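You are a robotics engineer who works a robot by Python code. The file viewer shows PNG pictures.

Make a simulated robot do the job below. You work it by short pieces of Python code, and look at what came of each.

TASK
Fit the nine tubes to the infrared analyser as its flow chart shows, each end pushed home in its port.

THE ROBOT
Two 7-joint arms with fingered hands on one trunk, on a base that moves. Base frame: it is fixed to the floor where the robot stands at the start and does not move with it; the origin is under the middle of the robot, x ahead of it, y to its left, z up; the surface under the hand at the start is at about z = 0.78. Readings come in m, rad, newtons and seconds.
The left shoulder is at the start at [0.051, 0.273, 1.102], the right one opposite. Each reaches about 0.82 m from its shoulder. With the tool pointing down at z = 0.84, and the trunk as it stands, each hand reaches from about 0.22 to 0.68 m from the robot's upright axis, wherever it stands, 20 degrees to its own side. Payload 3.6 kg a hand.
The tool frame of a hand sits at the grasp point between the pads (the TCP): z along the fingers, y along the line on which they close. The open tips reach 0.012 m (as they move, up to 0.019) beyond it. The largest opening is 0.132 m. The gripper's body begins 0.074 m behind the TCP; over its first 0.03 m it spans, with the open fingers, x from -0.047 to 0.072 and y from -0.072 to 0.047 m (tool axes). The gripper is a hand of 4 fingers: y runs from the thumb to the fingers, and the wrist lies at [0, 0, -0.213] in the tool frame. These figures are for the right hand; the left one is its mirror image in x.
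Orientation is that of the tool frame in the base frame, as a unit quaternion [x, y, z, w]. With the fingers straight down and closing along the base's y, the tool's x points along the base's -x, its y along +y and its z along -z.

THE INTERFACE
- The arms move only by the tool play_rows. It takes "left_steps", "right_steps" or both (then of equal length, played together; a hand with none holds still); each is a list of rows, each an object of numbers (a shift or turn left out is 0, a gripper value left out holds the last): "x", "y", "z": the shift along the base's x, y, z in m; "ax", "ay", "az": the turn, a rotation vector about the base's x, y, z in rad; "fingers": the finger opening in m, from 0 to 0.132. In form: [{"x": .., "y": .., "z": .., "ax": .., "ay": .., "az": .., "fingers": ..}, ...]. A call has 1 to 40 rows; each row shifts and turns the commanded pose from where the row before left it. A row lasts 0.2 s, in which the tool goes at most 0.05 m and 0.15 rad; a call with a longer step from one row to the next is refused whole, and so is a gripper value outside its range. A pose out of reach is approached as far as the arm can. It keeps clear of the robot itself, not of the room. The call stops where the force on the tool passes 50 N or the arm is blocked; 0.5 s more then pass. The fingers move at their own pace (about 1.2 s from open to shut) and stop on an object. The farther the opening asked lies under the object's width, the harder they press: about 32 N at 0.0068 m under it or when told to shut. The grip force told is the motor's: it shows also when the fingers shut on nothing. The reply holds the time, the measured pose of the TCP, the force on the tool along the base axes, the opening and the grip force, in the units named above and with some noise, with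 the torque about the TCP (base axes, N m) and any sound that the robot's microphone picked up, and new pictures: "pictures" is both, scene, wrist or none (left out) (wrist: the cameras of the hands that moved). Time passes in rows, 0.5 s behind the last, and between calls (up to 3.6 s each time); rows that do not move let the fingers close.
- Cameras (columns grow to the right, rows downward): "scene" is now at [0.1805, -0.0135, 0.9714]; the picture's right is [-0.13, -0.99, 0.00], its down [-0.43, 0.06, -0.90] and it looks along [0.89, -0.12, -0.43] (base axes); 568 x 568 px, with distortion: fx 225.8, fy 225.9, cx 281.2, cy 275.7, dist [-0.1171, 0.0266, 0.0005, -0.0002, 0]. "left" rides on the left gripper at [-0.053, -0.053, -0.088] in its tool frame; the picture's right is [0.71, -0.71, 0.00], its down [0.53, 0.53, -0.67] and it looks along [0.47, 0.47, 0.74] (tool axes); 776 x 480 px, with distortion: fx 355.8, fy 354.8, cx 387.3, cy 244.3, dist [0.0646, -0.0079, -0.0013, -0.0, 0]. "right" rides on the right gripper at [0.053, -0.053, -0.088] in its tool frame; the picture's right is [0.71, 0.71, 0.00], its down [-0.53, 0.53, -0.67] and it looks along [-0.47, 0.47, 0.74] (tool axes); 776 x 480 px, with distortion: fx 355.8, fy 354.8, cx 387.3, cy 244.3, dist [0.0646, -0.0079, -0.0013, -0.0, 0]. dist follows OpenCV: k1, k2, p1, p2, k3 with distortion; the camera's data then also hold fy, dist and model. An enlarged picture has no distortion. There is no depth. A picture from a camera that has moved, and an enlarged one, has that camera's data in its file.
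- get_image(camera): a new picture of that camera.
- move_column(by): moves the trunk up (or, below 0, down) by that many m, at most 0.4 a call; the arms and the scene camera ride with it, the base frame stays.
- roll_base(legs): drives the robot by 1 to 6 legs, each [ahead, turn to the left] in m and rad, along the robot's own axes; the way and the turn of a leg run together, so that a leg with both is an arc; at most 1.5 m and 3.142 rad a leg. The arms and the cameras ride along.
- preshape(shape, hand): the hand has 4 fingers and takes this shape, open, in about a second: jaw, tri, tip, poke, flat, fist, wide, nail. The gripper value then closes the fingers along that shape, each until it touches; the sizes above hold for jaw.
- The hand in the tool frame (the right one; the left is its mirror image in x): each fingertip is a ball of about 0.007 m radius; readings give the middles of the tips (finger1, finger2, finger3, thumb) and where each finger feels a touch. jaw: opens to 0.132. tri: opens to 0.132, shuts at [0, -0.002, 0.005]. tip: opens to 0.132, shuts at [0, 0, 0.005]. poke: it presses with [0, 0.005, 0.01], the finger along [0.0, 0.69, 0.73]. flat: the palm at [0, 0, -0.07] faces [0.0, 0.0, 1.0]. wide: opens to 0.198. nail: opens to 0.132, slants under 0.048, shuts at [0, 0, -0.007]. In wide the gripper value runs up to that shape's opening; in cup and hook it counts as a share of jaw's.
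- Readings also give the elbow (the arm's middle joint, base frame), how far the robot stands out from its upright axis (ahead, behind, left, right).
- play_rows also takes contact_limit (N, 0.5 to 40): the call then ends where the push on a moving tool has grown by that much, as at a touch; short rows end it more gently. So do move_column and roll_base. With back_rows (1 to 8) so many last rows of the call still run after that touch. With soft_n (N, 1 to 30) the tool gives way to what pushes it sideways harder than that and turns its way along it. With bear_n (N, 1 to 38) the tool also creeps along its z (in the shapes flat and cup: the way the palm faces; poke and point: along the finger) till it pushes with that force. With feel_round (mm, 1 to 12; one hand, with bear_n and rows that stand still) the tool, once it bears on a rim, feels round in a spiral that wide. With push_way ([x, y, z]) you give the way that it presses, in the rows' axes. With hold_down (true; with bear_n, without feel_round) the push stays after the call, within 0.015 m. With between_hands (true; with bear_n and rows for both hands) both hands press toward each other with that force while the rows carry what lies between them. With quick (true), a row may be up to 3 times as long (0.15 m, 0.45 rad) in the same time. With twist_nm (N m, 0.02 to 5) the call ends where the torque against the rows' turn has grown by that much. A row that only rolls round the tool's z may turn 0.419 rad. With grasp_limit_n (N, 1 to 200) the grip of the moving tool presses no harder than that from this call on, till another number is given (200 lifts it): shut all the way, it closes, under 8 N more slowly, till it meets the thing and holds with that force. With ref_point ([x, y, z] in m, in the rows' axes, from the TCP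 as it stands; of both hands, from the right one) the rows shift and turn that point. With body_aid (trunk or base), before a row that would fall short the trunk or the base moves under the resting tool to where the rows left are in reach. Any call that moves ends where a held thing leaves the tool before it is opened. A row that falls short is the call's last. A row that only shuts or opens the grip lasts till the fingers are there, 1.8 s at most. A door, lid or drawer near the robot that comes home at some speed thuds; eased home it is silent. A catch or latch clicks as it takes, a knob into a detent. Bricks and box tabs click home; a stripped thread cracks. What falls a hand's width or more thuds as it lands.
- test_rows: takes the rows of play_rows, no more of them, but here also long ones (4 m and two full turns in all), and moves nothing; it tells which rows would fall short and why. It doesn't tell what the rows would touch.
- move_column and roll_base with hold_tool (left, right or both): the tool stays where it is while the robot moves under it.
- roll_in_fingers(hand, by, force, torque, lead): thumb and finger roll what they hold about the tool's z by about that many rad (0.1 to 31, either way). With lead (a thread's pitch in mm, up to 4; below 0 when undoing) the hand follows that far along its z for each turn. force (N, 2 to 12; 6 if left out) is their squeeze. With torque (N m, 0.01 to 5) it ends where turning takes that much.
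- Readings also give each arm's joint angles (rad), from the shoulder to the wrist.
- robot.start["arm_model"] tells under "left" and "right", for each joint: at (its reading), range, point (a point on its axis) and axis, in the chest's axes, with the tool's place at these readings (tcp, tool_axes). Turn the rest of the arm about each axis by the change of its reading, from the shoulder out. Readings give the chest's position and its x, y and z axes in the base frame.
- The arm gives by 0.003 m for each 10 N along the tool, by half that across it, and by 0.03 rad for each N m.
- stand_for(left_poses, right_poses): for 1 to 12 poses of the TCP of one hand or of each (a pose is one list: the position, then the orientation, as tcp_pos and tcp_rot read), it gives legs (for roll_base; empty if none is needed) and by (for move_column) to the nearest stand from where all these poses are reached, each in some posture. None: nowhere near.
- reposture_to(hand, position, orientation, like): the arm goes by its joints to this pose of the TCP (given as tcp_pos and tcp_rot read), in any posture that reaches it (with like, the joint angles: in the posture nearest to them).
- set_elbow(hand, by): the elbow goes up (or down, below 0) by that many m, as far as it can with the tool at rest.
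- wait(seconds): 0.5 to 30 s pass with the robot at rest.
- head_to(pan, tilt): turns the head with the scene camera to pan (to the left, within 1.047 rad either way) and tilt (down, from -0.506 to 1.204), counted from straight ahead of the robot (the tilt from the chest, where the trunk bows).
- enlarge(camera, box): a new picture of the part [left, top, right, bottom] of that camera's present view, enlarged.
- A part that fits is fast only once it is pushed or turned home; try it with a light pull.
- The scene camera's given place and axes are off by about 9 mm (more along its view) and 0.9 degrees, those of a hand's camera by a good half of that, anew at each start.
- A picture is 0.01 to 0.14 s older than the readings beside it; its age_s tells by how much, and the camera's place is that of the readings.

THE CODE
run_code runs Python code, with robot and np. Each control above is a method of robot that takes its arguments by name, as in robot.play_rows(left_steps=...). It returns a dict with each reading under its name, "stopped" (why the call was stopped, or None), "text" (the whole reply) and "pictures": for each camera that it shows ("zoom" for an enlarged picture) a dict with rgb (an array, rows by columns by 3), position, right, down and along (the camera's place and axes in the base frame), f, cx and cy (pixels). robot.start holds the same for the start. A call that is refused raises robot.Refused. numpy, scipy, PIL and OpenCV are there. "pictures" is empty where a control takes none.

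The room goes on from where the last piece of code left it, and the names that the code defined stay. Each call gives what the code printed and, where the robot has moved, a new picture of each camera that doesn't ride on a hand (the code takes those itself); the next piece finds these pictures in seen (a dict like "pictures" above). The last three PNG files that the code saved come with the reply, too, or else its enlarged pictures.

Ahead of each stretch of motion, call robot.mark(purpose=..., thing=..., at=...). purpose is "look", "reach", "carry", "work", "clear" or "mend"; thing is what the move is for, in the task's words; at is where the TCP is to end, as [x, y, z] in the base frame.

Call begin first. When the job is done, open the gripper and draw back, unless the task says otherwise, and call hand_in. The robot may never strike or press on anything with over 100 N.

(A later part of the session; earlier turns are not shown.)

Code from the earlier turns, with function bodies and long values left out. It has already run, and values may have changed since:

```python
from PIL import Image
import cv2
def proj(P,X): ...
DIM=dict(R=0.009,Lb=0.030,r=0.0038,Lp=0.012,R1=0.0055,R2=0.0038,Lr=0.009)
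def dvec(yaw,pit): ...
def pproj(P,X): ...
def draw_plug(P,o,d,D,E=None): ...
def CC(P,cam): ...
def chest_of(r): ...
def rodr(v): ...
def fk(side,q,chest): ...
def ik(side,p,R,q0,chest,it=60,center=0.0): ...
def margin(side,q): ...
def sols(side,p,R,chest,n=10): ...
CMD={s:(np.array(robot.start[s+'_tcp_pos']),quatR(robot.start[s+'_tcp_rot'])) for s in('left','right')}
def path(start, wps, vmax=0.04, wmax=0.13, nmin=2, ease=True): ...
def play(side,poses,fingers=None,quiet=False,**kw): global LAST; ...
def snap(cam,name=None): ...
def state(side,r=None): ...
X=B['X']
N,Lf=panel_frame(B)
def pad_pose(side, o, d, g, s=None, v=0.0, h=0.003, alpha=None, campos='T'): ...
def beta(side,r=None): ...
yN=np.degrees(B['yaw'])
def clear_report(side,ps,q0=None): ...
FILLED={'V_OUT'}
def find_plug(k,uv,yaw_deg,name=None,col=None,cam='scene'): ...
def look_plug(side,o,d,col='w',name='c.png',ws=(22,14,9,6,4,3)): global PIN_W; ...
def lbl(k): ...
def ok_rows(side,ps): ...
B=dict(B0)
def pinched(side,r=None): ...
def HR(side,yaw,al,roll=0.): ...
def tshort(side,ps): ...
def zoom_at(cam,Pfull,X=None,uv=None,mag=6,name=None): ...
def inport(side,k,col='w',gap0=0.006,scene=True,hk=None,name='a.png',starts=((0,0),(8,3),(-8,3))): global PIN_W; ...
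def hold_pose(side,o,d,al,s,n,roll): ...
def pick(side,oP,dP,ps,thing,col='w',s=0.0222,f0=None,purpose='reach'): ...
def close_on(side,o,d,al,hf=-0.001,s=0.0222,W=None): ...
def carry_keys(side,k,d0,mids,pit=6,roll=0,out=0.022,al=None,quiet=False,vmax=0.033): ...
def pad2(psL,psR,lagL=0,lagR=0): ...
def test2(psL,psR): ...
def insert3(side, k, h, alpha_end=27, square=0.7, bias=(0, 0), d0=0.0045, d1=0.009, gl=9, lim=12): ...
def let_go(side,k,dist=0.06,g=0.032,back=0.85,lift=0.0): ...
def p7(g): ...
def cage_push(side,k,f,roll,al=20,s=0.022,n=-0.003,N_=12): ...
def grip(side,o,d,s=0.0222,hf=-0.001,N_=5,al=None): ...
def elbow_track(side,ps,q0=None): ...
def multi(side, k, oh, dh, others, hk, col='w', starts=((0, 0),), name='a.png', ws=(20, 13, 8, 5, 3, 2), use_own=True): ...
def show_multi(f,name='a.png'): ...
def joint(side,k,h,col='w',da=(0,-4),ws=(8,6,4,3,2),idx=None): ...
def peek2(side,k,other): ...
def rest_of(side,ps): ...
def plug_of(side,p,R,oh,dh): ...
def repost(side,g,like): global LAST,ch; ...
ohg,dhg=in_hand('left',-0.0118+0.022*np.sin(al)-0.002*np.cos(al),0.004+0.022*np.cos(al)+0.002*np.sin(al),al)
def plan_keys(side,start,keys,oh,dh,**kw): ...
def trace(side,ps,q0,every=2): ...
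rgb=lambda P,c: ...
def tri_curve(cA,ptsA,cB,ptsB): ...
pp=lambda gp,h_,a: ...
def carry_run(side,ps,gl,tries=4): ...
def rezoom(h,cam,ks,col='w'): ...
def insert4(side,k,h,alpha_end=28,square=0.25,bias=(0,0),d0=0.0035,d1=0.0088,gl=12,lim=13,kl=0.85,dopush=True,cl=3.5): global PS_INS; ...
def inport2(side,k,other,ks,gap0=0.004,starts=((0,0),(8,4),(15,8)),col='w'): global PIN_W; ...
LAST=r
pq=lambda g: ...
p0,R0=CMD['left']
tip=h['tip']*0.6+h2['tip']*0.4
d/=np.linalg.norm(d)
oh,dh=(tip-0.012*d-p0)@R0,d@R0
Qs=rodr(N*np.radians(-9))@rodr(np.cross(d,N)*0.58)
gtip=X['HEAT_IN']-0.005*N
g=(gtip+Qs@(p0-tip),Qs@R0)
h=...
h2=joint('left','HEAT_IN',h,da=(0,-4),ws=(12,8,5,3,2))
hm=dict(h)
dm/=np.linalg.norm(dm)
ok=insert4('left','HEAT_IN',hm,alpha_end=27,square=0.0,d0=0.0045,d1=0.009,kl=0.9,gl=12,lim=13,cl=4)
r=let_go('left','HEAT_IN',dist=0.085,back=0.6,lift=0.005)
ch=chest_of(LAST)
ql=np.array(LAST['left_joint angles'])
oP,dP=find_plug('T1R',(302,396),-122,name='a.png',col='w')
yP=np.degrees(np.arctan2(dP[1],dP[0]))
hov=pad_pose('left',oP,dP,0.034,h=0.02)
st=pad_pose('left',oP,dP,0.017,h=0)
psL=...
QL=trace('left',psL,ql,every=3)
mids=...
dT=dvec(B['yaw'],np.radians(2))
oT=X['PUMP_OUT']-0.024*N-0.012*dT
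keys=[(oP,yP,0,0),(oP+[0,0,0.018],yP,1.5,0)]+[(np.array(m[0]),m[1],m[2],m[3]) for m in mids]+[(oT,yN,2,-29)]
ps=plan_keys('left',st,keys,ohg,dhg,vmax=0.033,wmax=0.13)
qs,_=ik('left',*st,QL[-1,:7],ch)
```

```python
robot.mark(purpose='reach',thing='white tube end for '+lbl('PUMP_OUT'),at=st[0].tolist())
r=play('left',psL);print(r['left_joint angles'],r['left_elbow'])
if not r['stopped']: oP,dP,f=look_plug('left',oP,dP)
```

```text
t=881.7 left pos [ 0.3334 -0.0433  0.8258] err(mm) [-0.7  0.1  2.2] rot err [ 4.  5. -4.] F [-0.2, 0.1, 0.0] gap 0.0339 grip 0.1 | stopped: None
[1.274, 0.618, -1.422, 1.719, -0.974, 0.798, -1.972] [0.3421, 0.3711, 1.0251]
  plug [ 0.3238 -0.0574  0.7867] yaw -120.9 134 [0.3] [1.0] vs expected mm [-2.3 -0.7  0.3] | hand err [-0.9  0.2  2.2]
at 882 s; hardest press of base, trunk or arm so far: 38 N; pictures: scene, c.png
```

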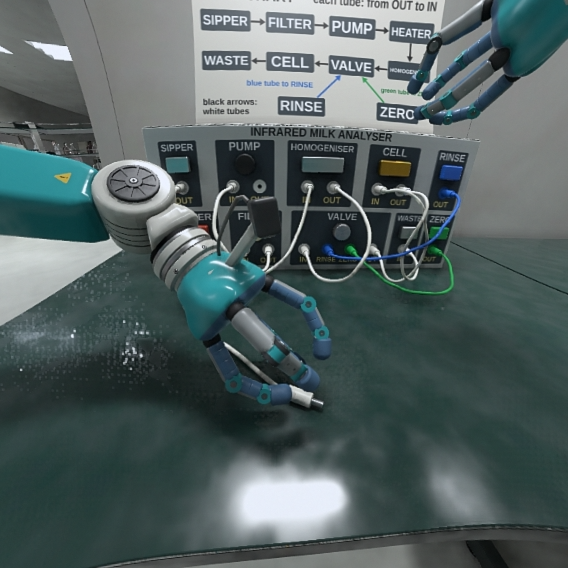

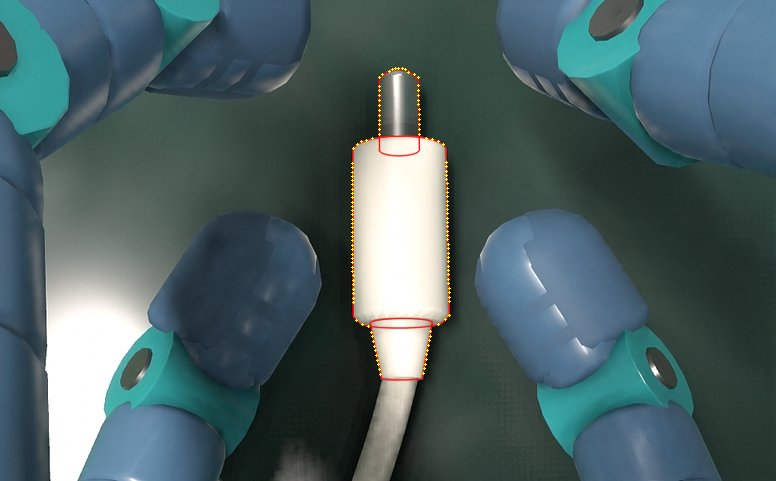

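```python
r=grip('left',oP,dP,s=0.0222,hf=-0.0012);state('left')
```

```text
t=883.5 left pos [ 0.3345 -0.0419  0.7997] err(mm) [ 1.  -0.7  1.9] rot err [ 5. -4.  2.] F [-1.6, -1.1, 7.9] gap 0.0264 grip 5.3 | stopped: None
    left_touch: [-, [0.0038, 0.0135, 0.0034], [0.0132, 0.0035, 0.0043], -]
[(1, 'tip u,z', np.float64(-11.0), np.float64(2.5), 'touch', np.float64(-12.2), np.float64(3.4)), (2, 'tip u,z', np.float64(-11.7), np.float64(3.6), 'touch', np.float64(-11.8), np.float64(4.3))]
left_ft_force: [-1.6, -1.1, 7.9]
left_torque: [0.17, -0.02, -0.02]
left_finger_gap: 0.0264
left_gripper_force: 5.3
left_fingertips: [[-0.0126, 0.0006, 0.002], [0.0002, 0.0154, 0.0025], [0.0164, 0.0001, 0.0036], [-0.0006, -0.015, 0.0027]]
left_touch: [-, [0.0038, 0.0135, 0.0034], [0.0132, 0.0035, 0.0043], -]
at 886 s; hardest press of base, trunk or arm so far: 38 N; pictures: scene, b.png
```

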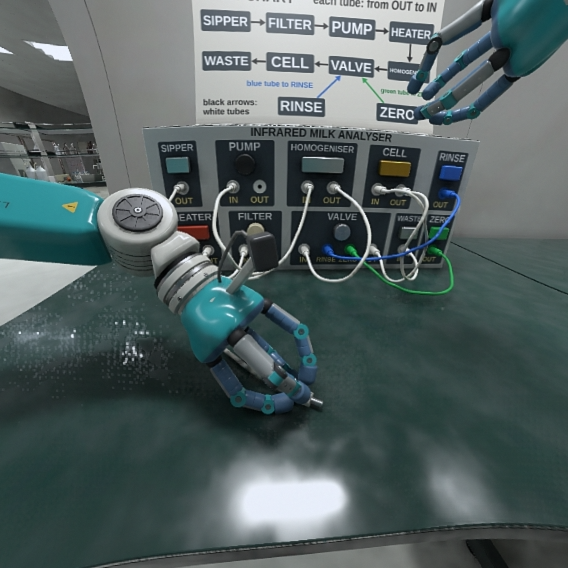

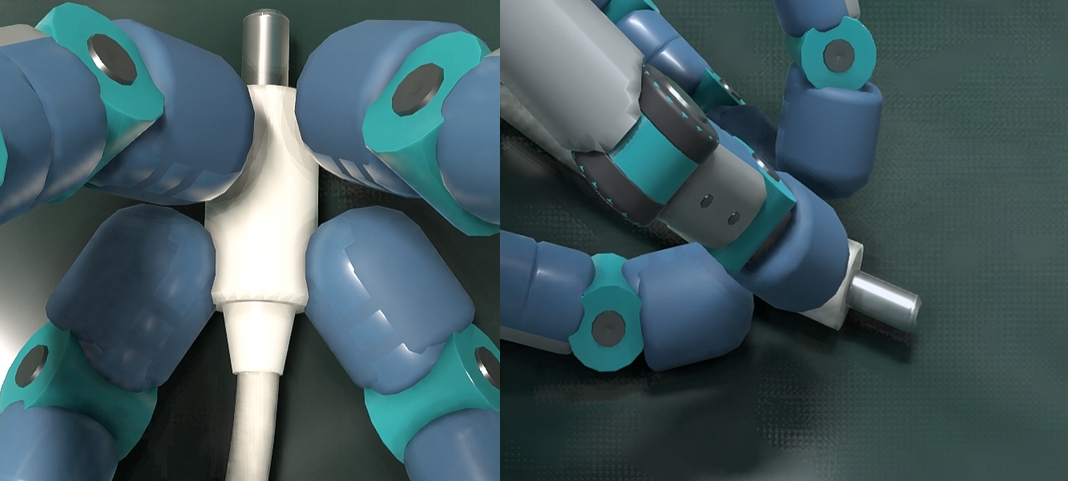

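```python
ch=chest_of(LAST)
mids=[((0.36,-0.078,0.832),-96,6,-6),((0.42,-0.078,0.887),-62,9,-18),((0.485,-0.062,0.936),-35,8,-30),((0.55,-0.036,0.954),-13,4,-34)]
ps,oh,dh=carry_keys('left','PUMP_OUT',dP,mids,pit=2,roll=-32,out=0.025,vmax=0.028)
Q=elbow_track('left',ps);E=np.array([fk('left',q[:7],ch)[2][3] for q in Q])
if ok_rows('left',ps) and E[:,2].min()>0.95:
    robot.mark(purpose='carry',thing='white tube end to '+lbl('PUMP_OUT'),at=ps[-1][0].tolist())
    r=carry_run('left',ps,10);print(r['left_joint angles'],r['left_elbow']);beta('left')
    Pr=snap('right');Pl=snap('left');Image.fromarray(np.hstack([rgb(Pl,'left'),rgb(Pr,'right')])).save('c.png')
    if pinched('left') and not r['stopped']:
        h=multi('left','PUMP_OUT',oh,dh,{'right':['PUMP_OUT']},['PUMP_OUT'],starts=((0,0),(6,0),(12,0),(-6,0),(6,8),(6,-8)),name='b.png')
        h2=joint('left','PUMP_OUT',rezoom(h,'right',['PUMP_OUT']),da=(0,-4),ws=(12,8,5,3,2))
```

```text
n 20 wrist min z 0.936, min to panel 0.226 | palm min z 0.858 | cam min z 0.936, to panel 0.087
every row is in reach
  margins [0.83 0.79 0.75 0.71 0.66 0.61 0.57 0.53 0.5  0.48 0.46 0.45 0.45 0.46 0.45 0.43 0.42 0.39 0.36 0.35] elbow z min 1.008
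t=892.8 left pos [ 0.5875 -0.0123  0.9643] err(mm) [ 1.9  0.2 -0.5] rot err [ 3.  7. -2.] F [-0.2, -1.1, -0.1] gap 0.0239 grip 10.6 | stopped: None
    left_touch: [-, [0.0031, 0.0129, 0.0032], [0.0129, 0.0022, 0.0042], -]
[2.183, 0.475, -2.187, 1.772, 0.447, -0.674, -1.009] [0.3231, 0.2531, 1.2698]
[(1, 'tip u,z', np.float64(-10.3), np.float64(3.1), 'touch', np.float64(-11.3), np.float64(3.2)), (2, 'tip u,z', np.float64(-10.5), np.float64(2.7), 'touch', np.float64(-10.7), np.float64(4.2))]
  left panel seen off (out,left,up) [0.94 0.75 2.74] inliers {'PUMP_OUT': 118}
  right panel seen off (out,left,up) [-0.05 -0.56  0.29] inliers {'PUMP_OUT': 120}
  starts [(110, [1.1, 5.9], [23.9, 0.9, 0.3]), (110, [1.1, 5.9], [23.9, 0.9, 0.3]), (110, [1.1, 5.9], [23.9, 0.9, 0.3]), (103, [0.2, 4.3], [23.9, 0.4, -0.4]), (30, [-1.3, 11.3], [25.0, -0.4, 5.0]), (29, [6.3, -5.6], [24.4, 4.2, -5.1])]
  in hand alpha 41.3 yaw -1.4 s 22.4 n 1.3 v -0.5
  right panel seen off (out,left,up) [-0.06 -0.58  0.28] inliers {'PUMP_OUT': 120}
   145 [1.4 6.2] [24.3  1.4  1. ] [89, 43, 68] [0.38, 0.74, 0.26]
   146 [1.4 6.2] [24.3  1.4  1. ] [89, 43, 68] [0.38, 0.74, 0.26]
  in hand alpha 41.7 yaw -1.3 s 22.1 n 0.7 v -0.4
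at 901 s; hardest press of base, trunk or arm so far: 38 N; pictures: scene, c.png, b.png, a.png
```

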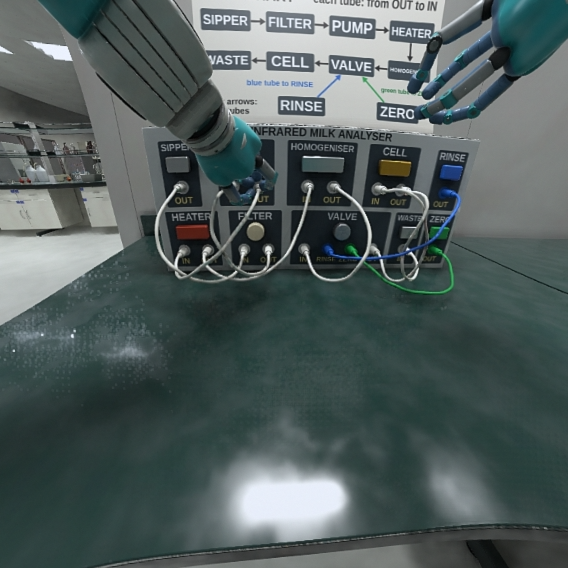

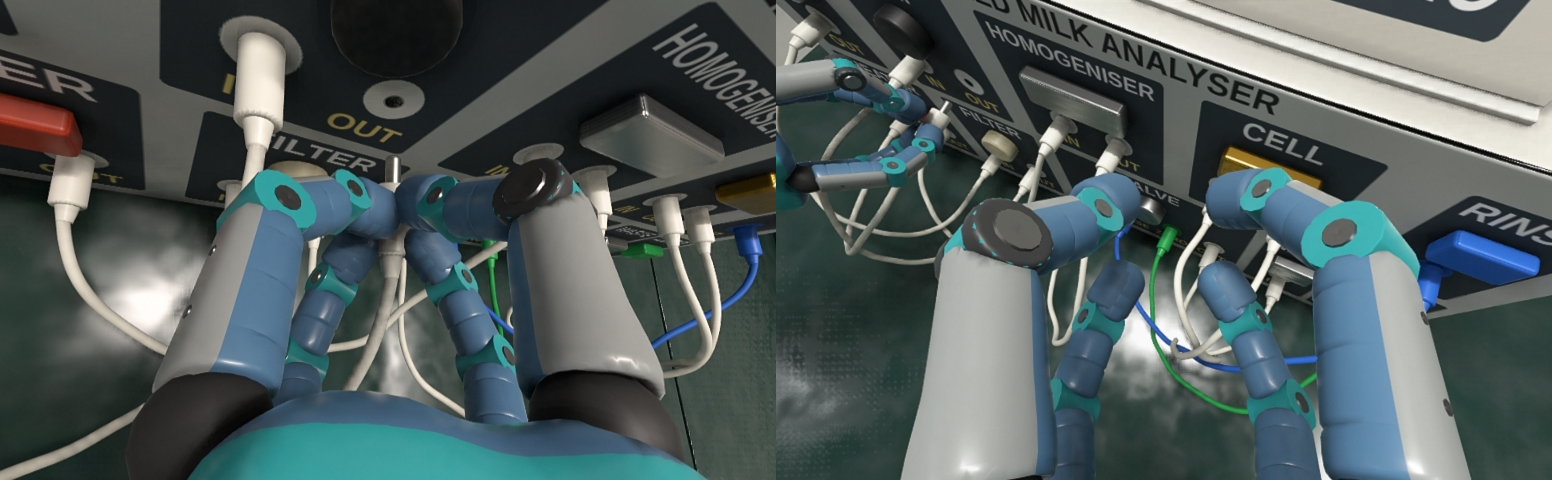

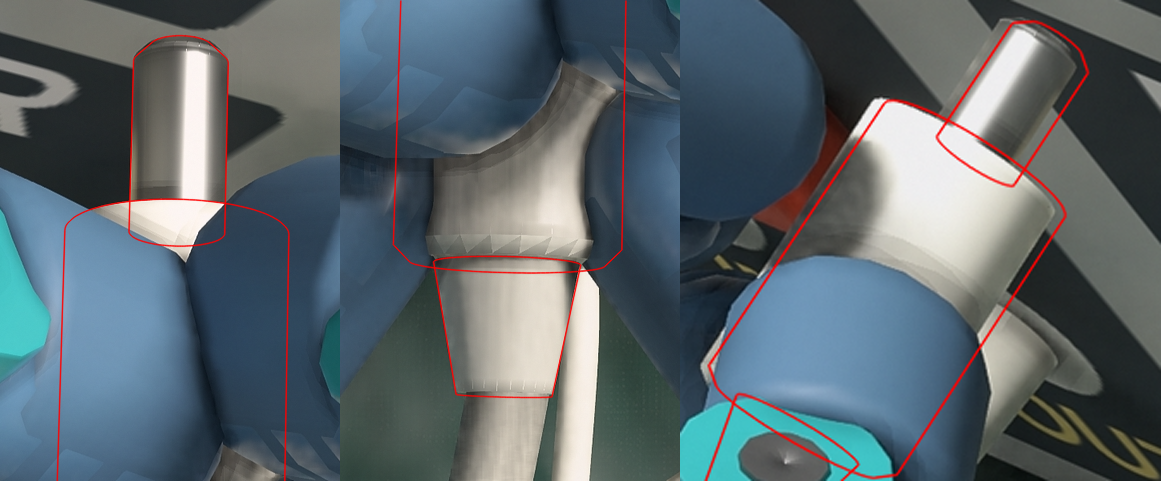

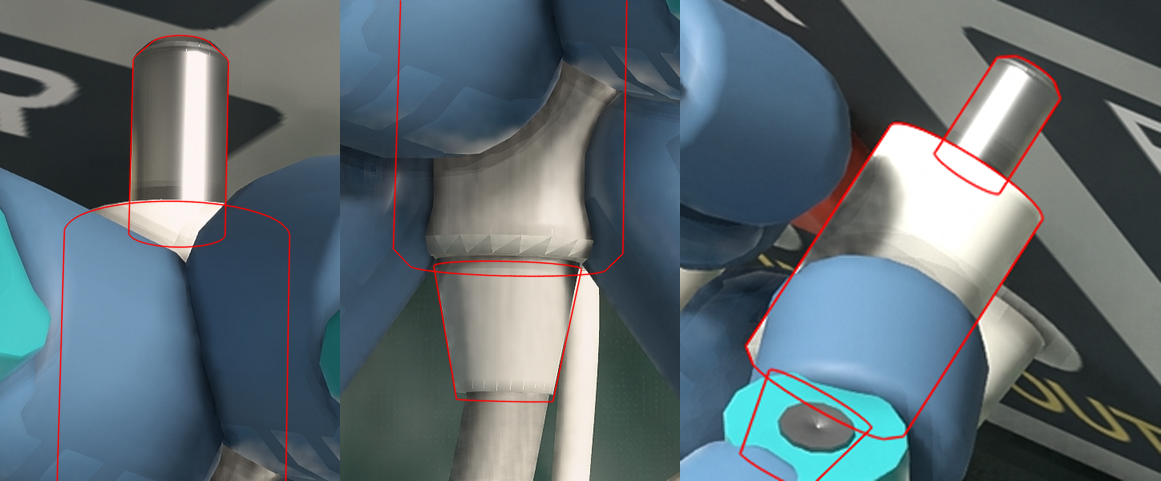

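```python
p0,R0=CMD['left'];tip=h['tip']*0.6+h2['tip']*0.4;d=h['d']*0.5+h2['d']*0.5;d/=np.linalg.norm(d)
oh,dh=(tip-0.012*d-p0)@R0,d@R0
Qs=rodr(np.cross(d,N)*0.5);gtip=X['PUMP_OUT']-0.005*N
g=(gtip+Qs@(p0-tip),Qs@R0);ps=path(CMD['left'],[g],vmax=0.008,wmax=0.07)
print(len(ps),tshort('left',ps))
robot.mark(purpose='work',thing='tube end into '+lbl('PUMP_OUT'),at=(g[0]+0.017*N).tolist())
r=play('left',ps);beta('left')
h=multi('left','PUMP_OUT',oh,dh,{'right':['PUMP_OUT']},['PUMP_OUT'],starts=((0,0),(4,0),(-4,0)),name='b.png')
h2=joint('left','PUMP_OUT',rezoom(h,'right',['PUMP_OUT']),da=(0,-4),ws=(12,8,5,3,2))
```

```text
5 every row is in reach
t=904.8 left pos [ 0.6061 -0.0137  0.9649] err(mm) [0.1 1.1 1.7] rot err [ 2. -5. -9.] F [0.3, 0.3, -0.9] gap 0.0239 grip 9.5 | stopped: None
    left_touch: [-, [0.0021, 0.0129, 0.0035], [0.0129, 0.0021, 0.0044], -]
[(1, 'tip u,z', np.float64(-10.3), np.float64(3.1), 'touch', np.float64(-10.6), np.float64(3.5)), (2, 'tip u,z', np.float64(-10.5), np.float64(2.7), 'touch', np.float64(-10.6), np.float64(4.4))]
  left panel seen off (out,left,up) [-1.07  1.24  1.75] inliers {'PUMP_OUT': 71}
  right panel seen off (out,left,up) [-0.08 -0.51  0.22] inliers {'PUMP_OUT': 115}
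  starts [(108, [0.3, 3.7], [5.4, 0.1, 1.0]), (108, [0.3, 3.7], [5.4, 0.1, 1.0]), (69, [6.8, 13.1], [6.7, 4.7, 7.8])]
  in hand alpha 41.7 yaw -1.5 s 22.3 n 1.3 v -0.5
  right panel seen off (out,left,up) [-0.09 -0.52  0.22] inliers {'PUMP_OUT': 115}
   143 [0.5 4. ] [5.3 0.1 1. ] [89, 36, 48] [0.17, 0.31, 0.25]
   143 [0.4 4. ] [5.3 0.1 1. ] [89, 36, 48] [0.17, 0.31, 0.25]
  in hand alpha 42.1 yaw -1.5 s 22.4 n 1.6 v -0.5
at 911 s; hardest press of base, trunk or arm so far: 38 N; pictures: scene, b.png, a.png
```

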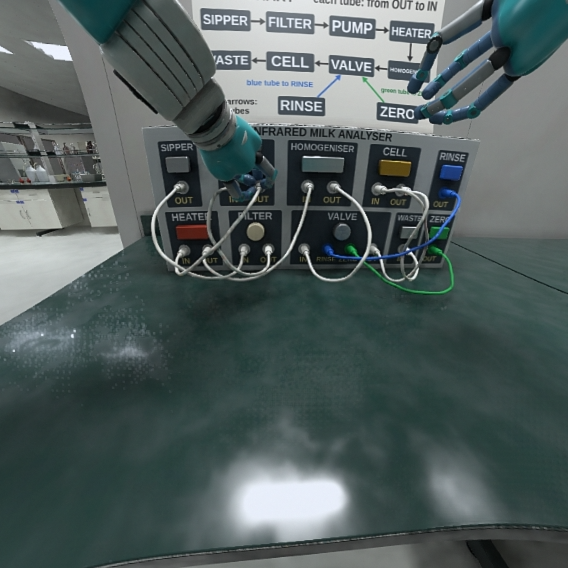

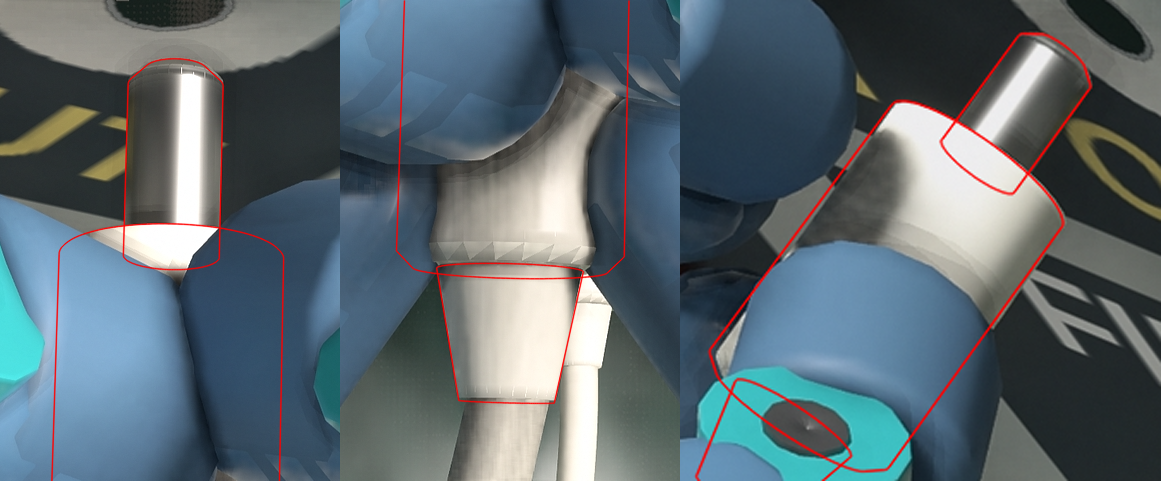

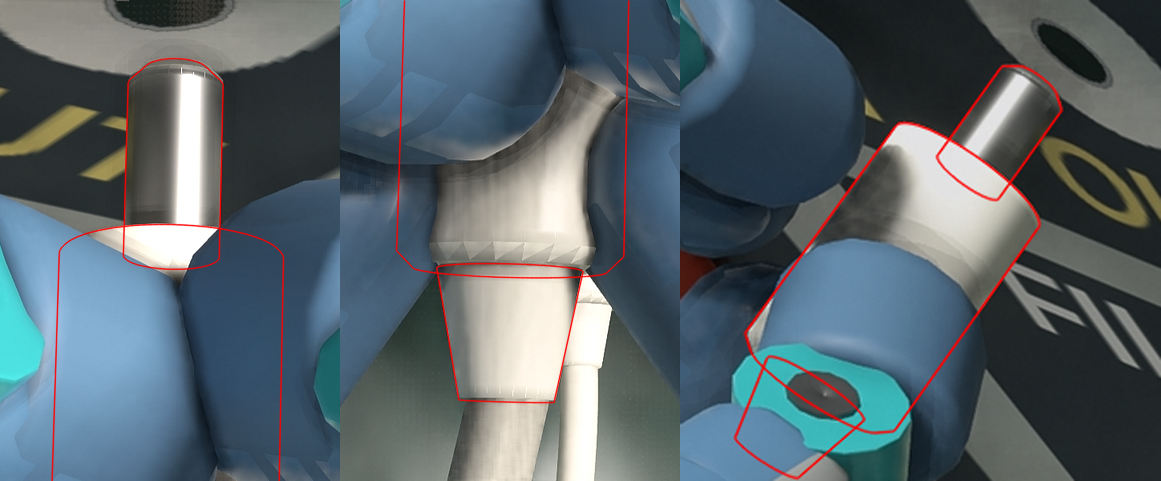

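```python
ok=insert4('left','PUMP_OUT',h2,alpha_end=27,square=0.0,bias=(0.0001,0.0002),d0=0.0045,d1=0.009,kl=0.85,gl=12,lim=13,cl=4)
print(ok);state('left');peek2('left','PUMP_OUT','right')
```

```text
hand alpha 38.4, lateral [0.  0.2 2. ]
t=916.2 left pos [ 0.62   -0.0158  0.9665] err(mm) [ 2.7 -1.1  0.9] rot err [-3. 11.  1.] F [-0.7, -1.1, -2.1] gap 0.0239 grip 9.9 | stopped: None
    left_touch: [-, [0.0035, 0.0125, 0.0045], [0.0136, 0.0033, 0.0044], -]
[(1, 'tip u,z', np.float64(-10.3), np.float64(3.1), 'touch', np.float64(-11.3), np.float64(4.5)), (2, 'tip u,z', np.float64(-10.5), np.float64(2.7), 'touch', np.float64(-12.0), np.float64(4.4))]
  flatten 11.4 deg (left 0.7), pin depth by travel 11.6 mm
t=918.0 left pos [ 0.6219 -0.0142  0.9663] err(mm) [0.3 0.7 0.7] rot err [-5. 11.  0.] F [-4.5, 1.1, 0.1] gap 0.0235 grip 11.8 | stopped: None
    left_touch: [-, [0.004, 0.0131, 0.0062], [0.0134, 0.0031, 0.0054], -]
    heard: snap
  SNAP
[(1, 'tip u,z', np.float64(-10.3), np.float64(3.1), 'touch', np.float64(-12.1), np.float64(6.2)), (2, 'tip u,z', np.float64(-10.5), np.float64(2.7), 'touch', np.float64(-11.7), np.float64(5.4))]
True
left_ft_force: [-4.5, 1.1, 0.1]
left_torque: [0.01, 0.08, -0.01]
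left_finger_gap: 0.0235
left_gripper_force: 11.8
left_fingertips: [[-0.0038, -0.0002, -0.0015], [0.0003, 0.0143, 0.0031], [0.0146, 0.0003, 0.0027], [0.0004, -0.0093, -0.0006]]
left_touch: [-, [0.004, 0.0131, 0.0062], [0.0134, 0.0031, 0.0054], -]
at 920 s; hardest press of base, trunk or arm so far: 38 N; pictures: scene, b.png
```

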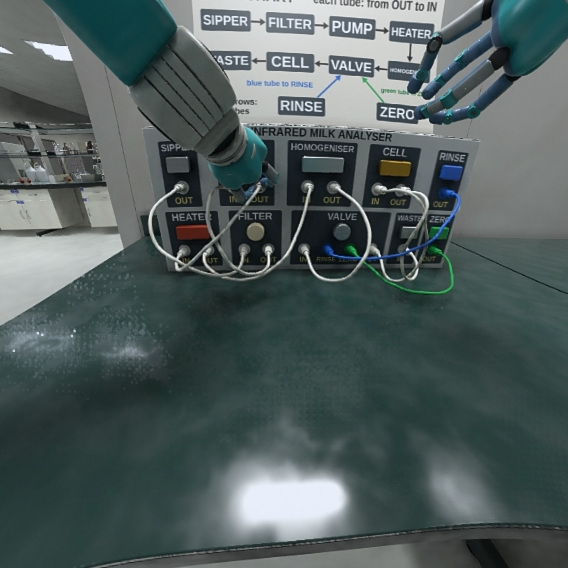

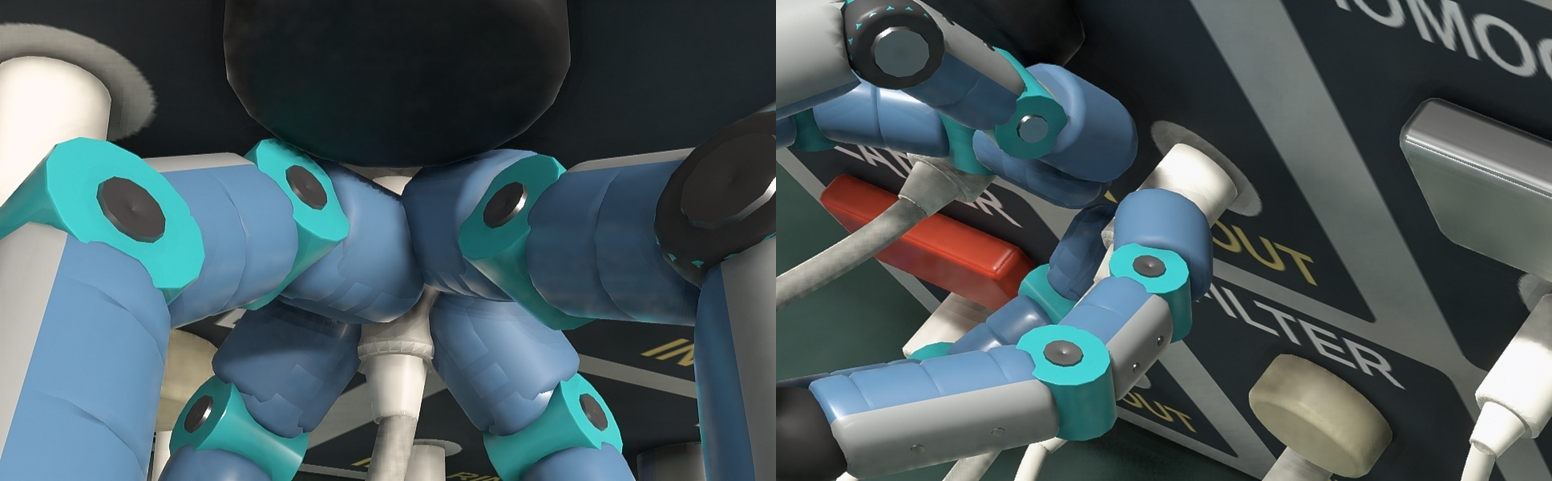

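```python
r=let_go('left','PUMP_OUT',dist=0.07,back=0.7,lift=0.015)
parkL=(np.array([0.51,0.20,1.085]),HR('left',-25,26))
psL=path(CMD['left'],[(np.array([0.535,0.06,1.055]),HR('left',-10,26,-18)),parkL])
clear_report('left',psL);Q=elbow_track('left',psL)
if r is not None and not r['stopped'] and ok_rows('left',psL):
    robot.mark(purpose='clear',thing='tube end in '+lbl('PUMP_OUT'),at=parkL[0].tolist())
    r=play('left',psL,fingers=0.06);print(r['left_joint angles'],r['left_elbow'])
Pr=snap('right');Pl=snap('left');Ps=snap('scene')
Image.fromarray(np.hstack([rgb(Pl,'left'),rgb(Pr,'right')])).save('a.png')
Z1=zoom_at('scene',Ps,uv=(235,222),mag=3);Z2=zoom_at('scene',Ps,uv=(378,225),mag=3)
Image.fromarray(cv2.resize(np.hstack([Z1['rgb'],Z2['rgb']]),None,fx=1.5,fy=1.5,interpolation=cv2.INTER_CUBIC)).save('b.png')
Z3=zoom_at('scene',Ps,uv=(315,62),mag=2.1);Image.fromarray(Z3['rgb'][130:440]).save('c.png')
print(len(FILLED),sorted(FILLED))
```

```text
every row is in reach
t=923.8 left pos [0.5721 0.0059 1.0094] err(mm) [0.2 0.9 1.8] rot err [-4.  9.  1.] F [0.1, 1.0, -0.2] gap 0.0339 grip 0.0 | stopped: None
n 8 wrist min z 1.103, min to panel 0.269 | palm min z 1.051 | cam min z 1.123, to panel 0.128
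every row is in reach
  margins [0.37 0.32 0.25 0.18 0.09 0.   0.   0.  ] elbow z min 1.308
t=925.9 left pos [0.5097 0.1993 1.0878] err(mm) [-0.3 -0.7  2.8] rot err [-5.  5.  9.] F [-0.4, 1.3, 0.0] gap 0.0591 grip 0.1 | stopped: None
[2.499, 1.349, -2.367, 2.307, 0.496, -0.511, -2.103] [0.1761, 0.48, 1.313]
18 ['CELL_IN', 'CELL_OUT', 'FIL_IN', 'FIL_OUT', 'HEAT_IN', 'HEAT_OUT', 'HOM_IN', 'HOM_OUT', 'PUMP_IN', 'PUMP_OUT', 'RINSE_OUT', 'SIP_OUT', 'V_IN', 'V_OUT', 'V_RINSE', 'V_ZERO', 'WASTE_IN', 'ZERO_OUT']
at 926 s; hardest press of base, trunk or arm so far: 38 N; pictures: scene, a.png, b.png, c.png
```

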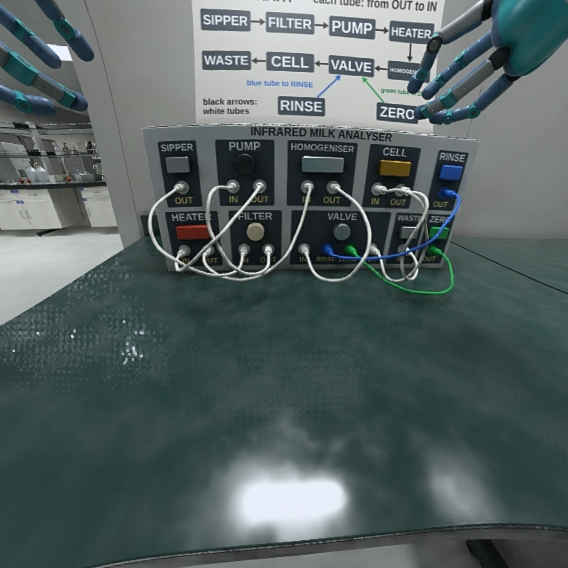

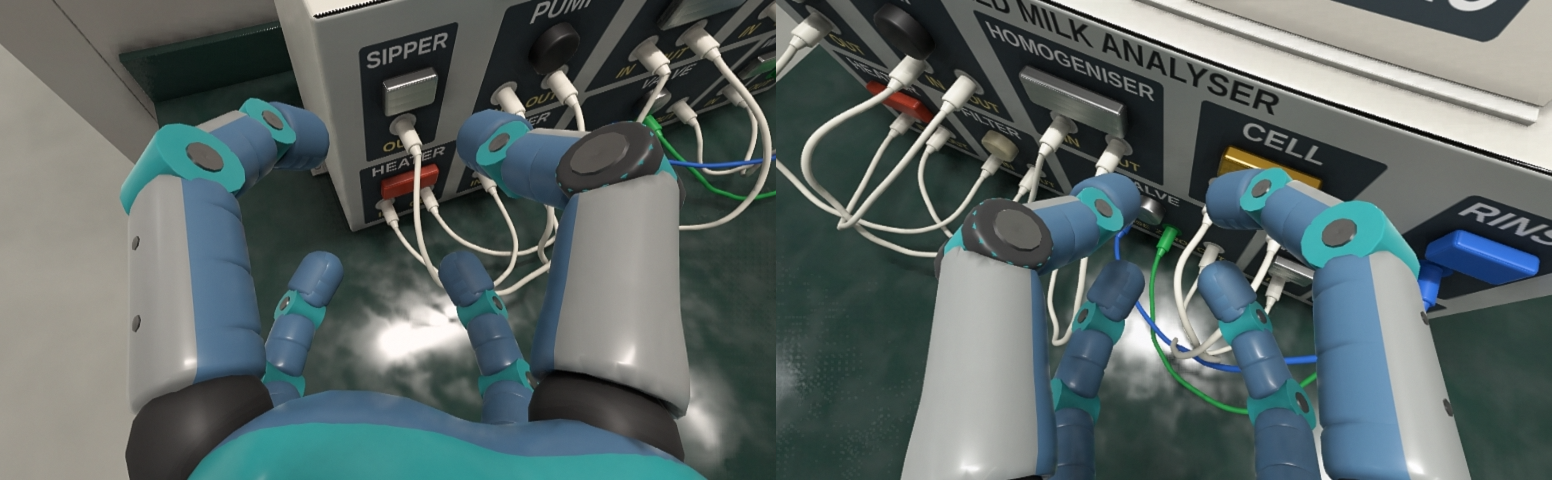

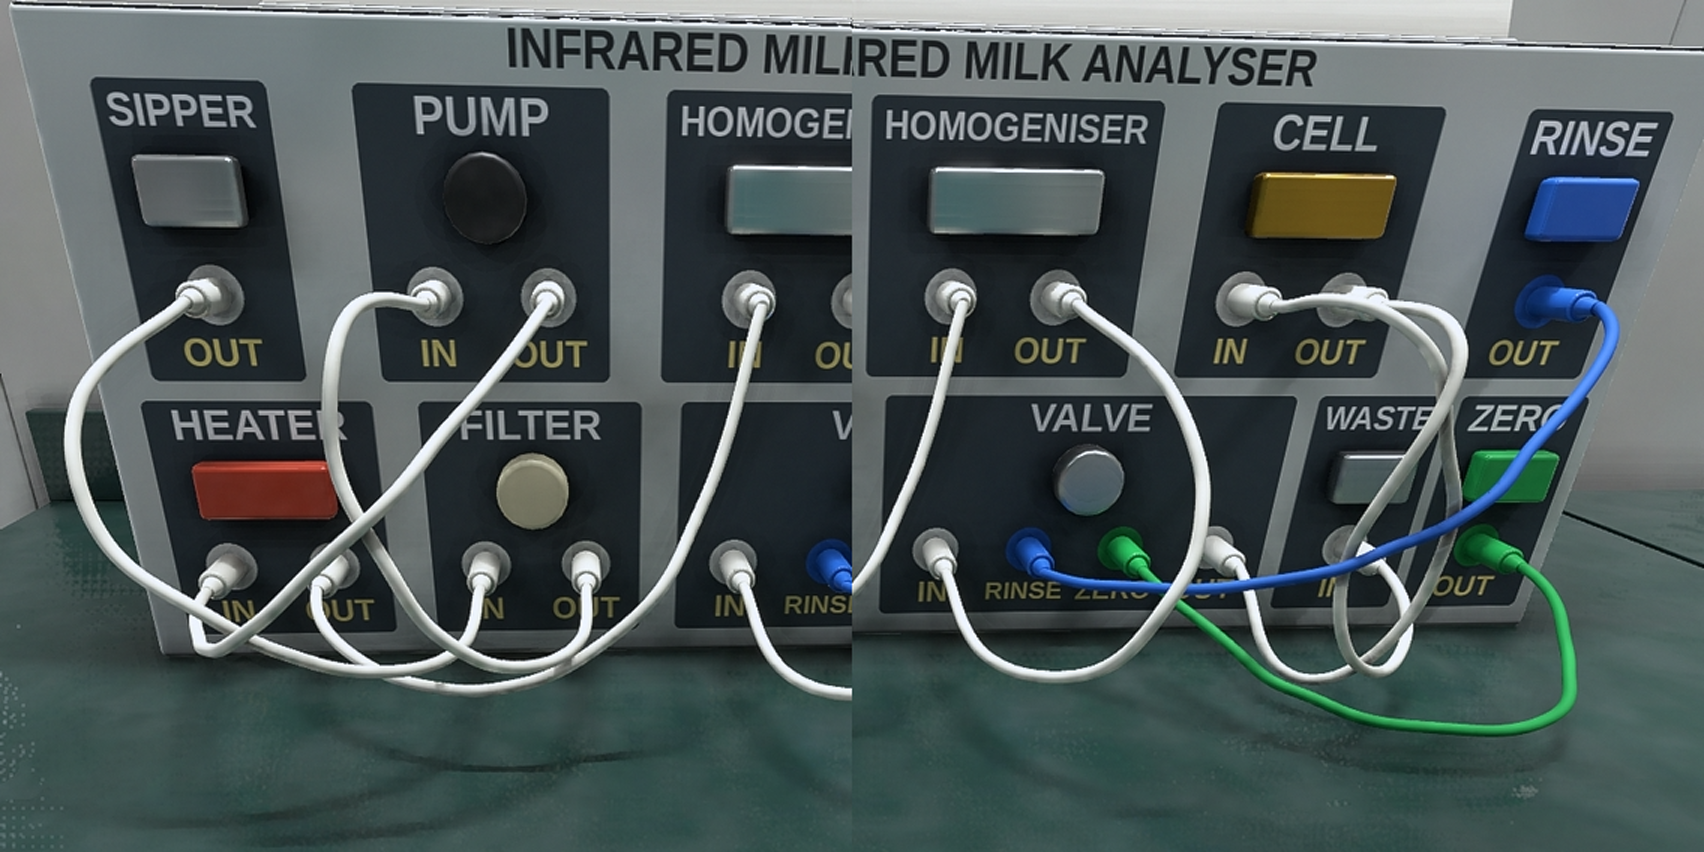

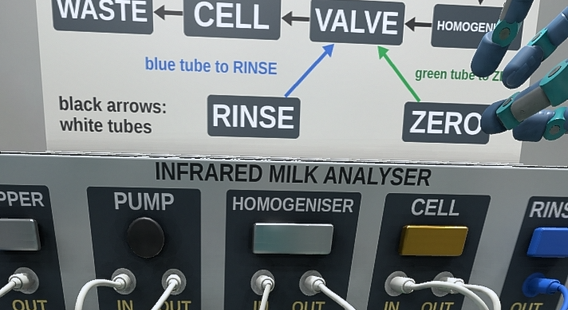

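```python
Pf={c:snap(c) for c in ('left','right','scene')}
view={'SIP_OUT':'right','PUMP_IN':'right','PUMP_OUT':'right','HOM_IN':'left','HOM_OUT':'left','CELL_IN':'scene','CELL_OUT':'scene','RINSE_OUT':'scene','HEAT_IN':'left','HEAT_OUT':'right','FIL_IN':'scene','FIL_OUT':'right','V_IN':'scene','V_RINSE':'scene','V_ZERO':'right','V_OUT':'right','WASTE_IN':'scene','ZERO_OUT':'scene'}
tiles=[]
for k,c in view.items():
    Z=zoom_at(c,Pf[c],uv=proj(CC(Pf[c],c),X[k]-0.012*N),mag=6);Zc=CC(Z,c);im=draw_plug(Zc,X[k],N,DIM);raw=Z['rgb']
    uv=pproj(Zc,X[k]-0.014*N)[0].astype(int);w=int(0.03*Zc['f']/np.linalg.norm(X[k]-np.array(Zc['position'])))
    cut=lambda a:cv2.resize(np.pad(a,((w,w),(w,w),(0,0)))[max(0,uv[1]):max(0,uv[1])+2*w,max(0,uv[0]):max(0,uv[0])+2*w],(280,280),interpolation=cv2.INTER_CUBIC)
    t=(0.7*cut(raw)+0.3*cut(im)).astype(np.uint8).copy();cv2.putText(t,k,(4,16),cv2.FONT_HERSHEY_SIMPLEX,0.55,(255,255,0),1);tiles.append(t)
Image.fromarray(np.vstack([np.hstack(tiles[i:i+6]) for i in (0,6,12)])).save('a.png')
Z=zoom_at('scene',Pf['scene'],uv=(408,232),mag=5);Image.fromarray(cv2.resize(Z['rgb'],None,fx=1.6,fy=1.6,interpolation=cv2.INTER_CUBIC)).save('b.png')
Z=zoom_at('scene',Pf['scene'],uv=(315,62),mag=4.5) ;Image.fromarray(cv2.resize(rgb(Pf['scene'],'scene')[0:130,185:445],None,fx=4,fy=4,interpolation=cv2.INTER_CUBIC)).save('c.png')
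```

```text
at 926 s; hardest press of base, trunk or arm so far: 38 N; pictures: a.png, b.png, c.png
```

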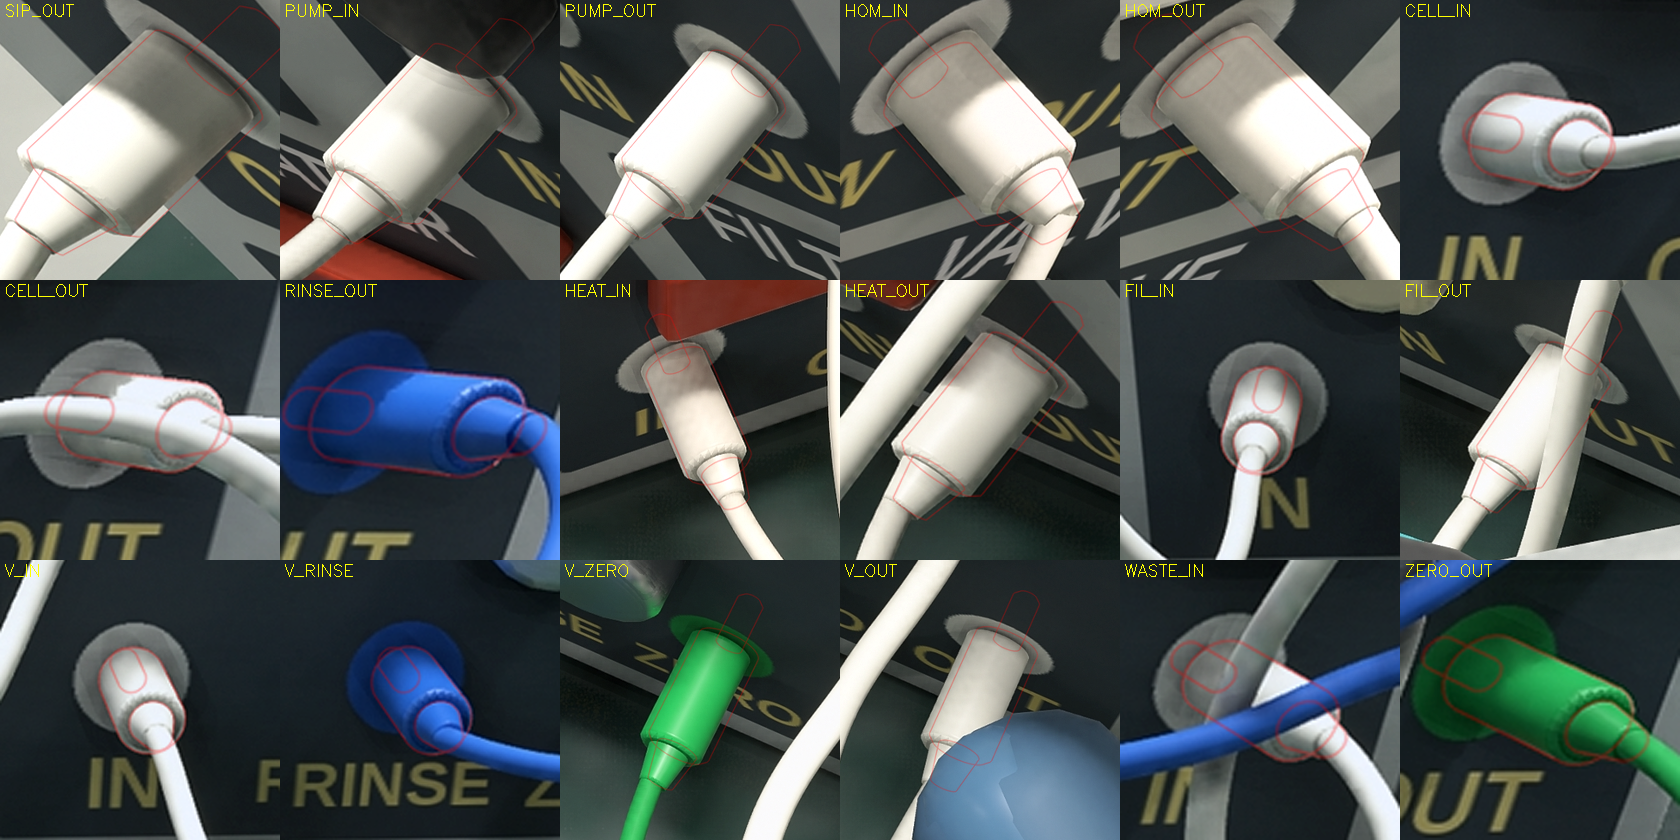

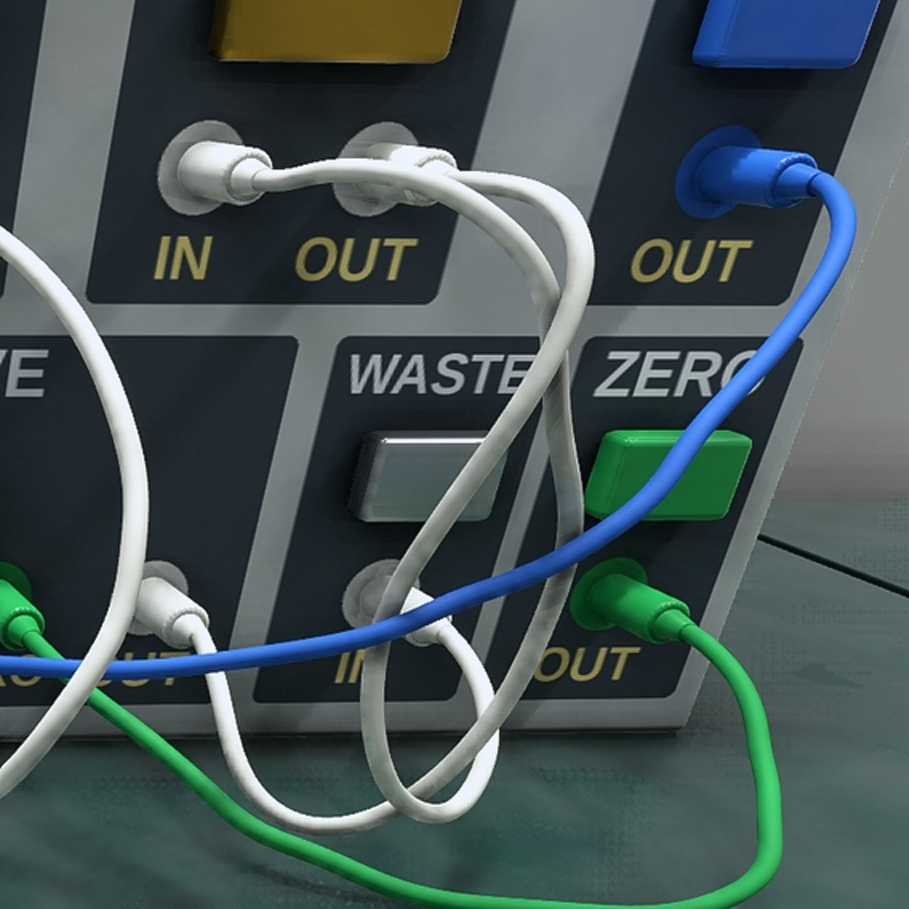

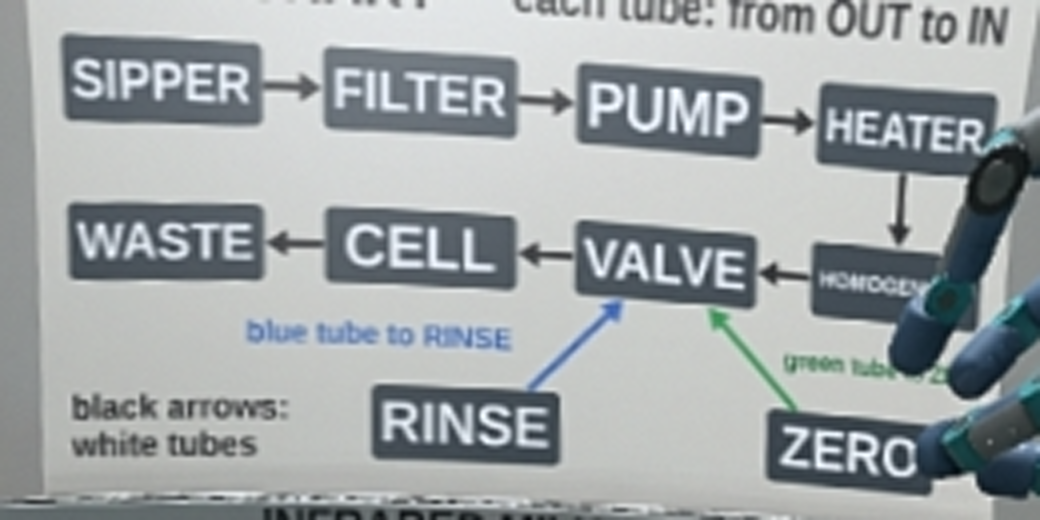

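Request:
hand_in()

```text
Handed in.
```

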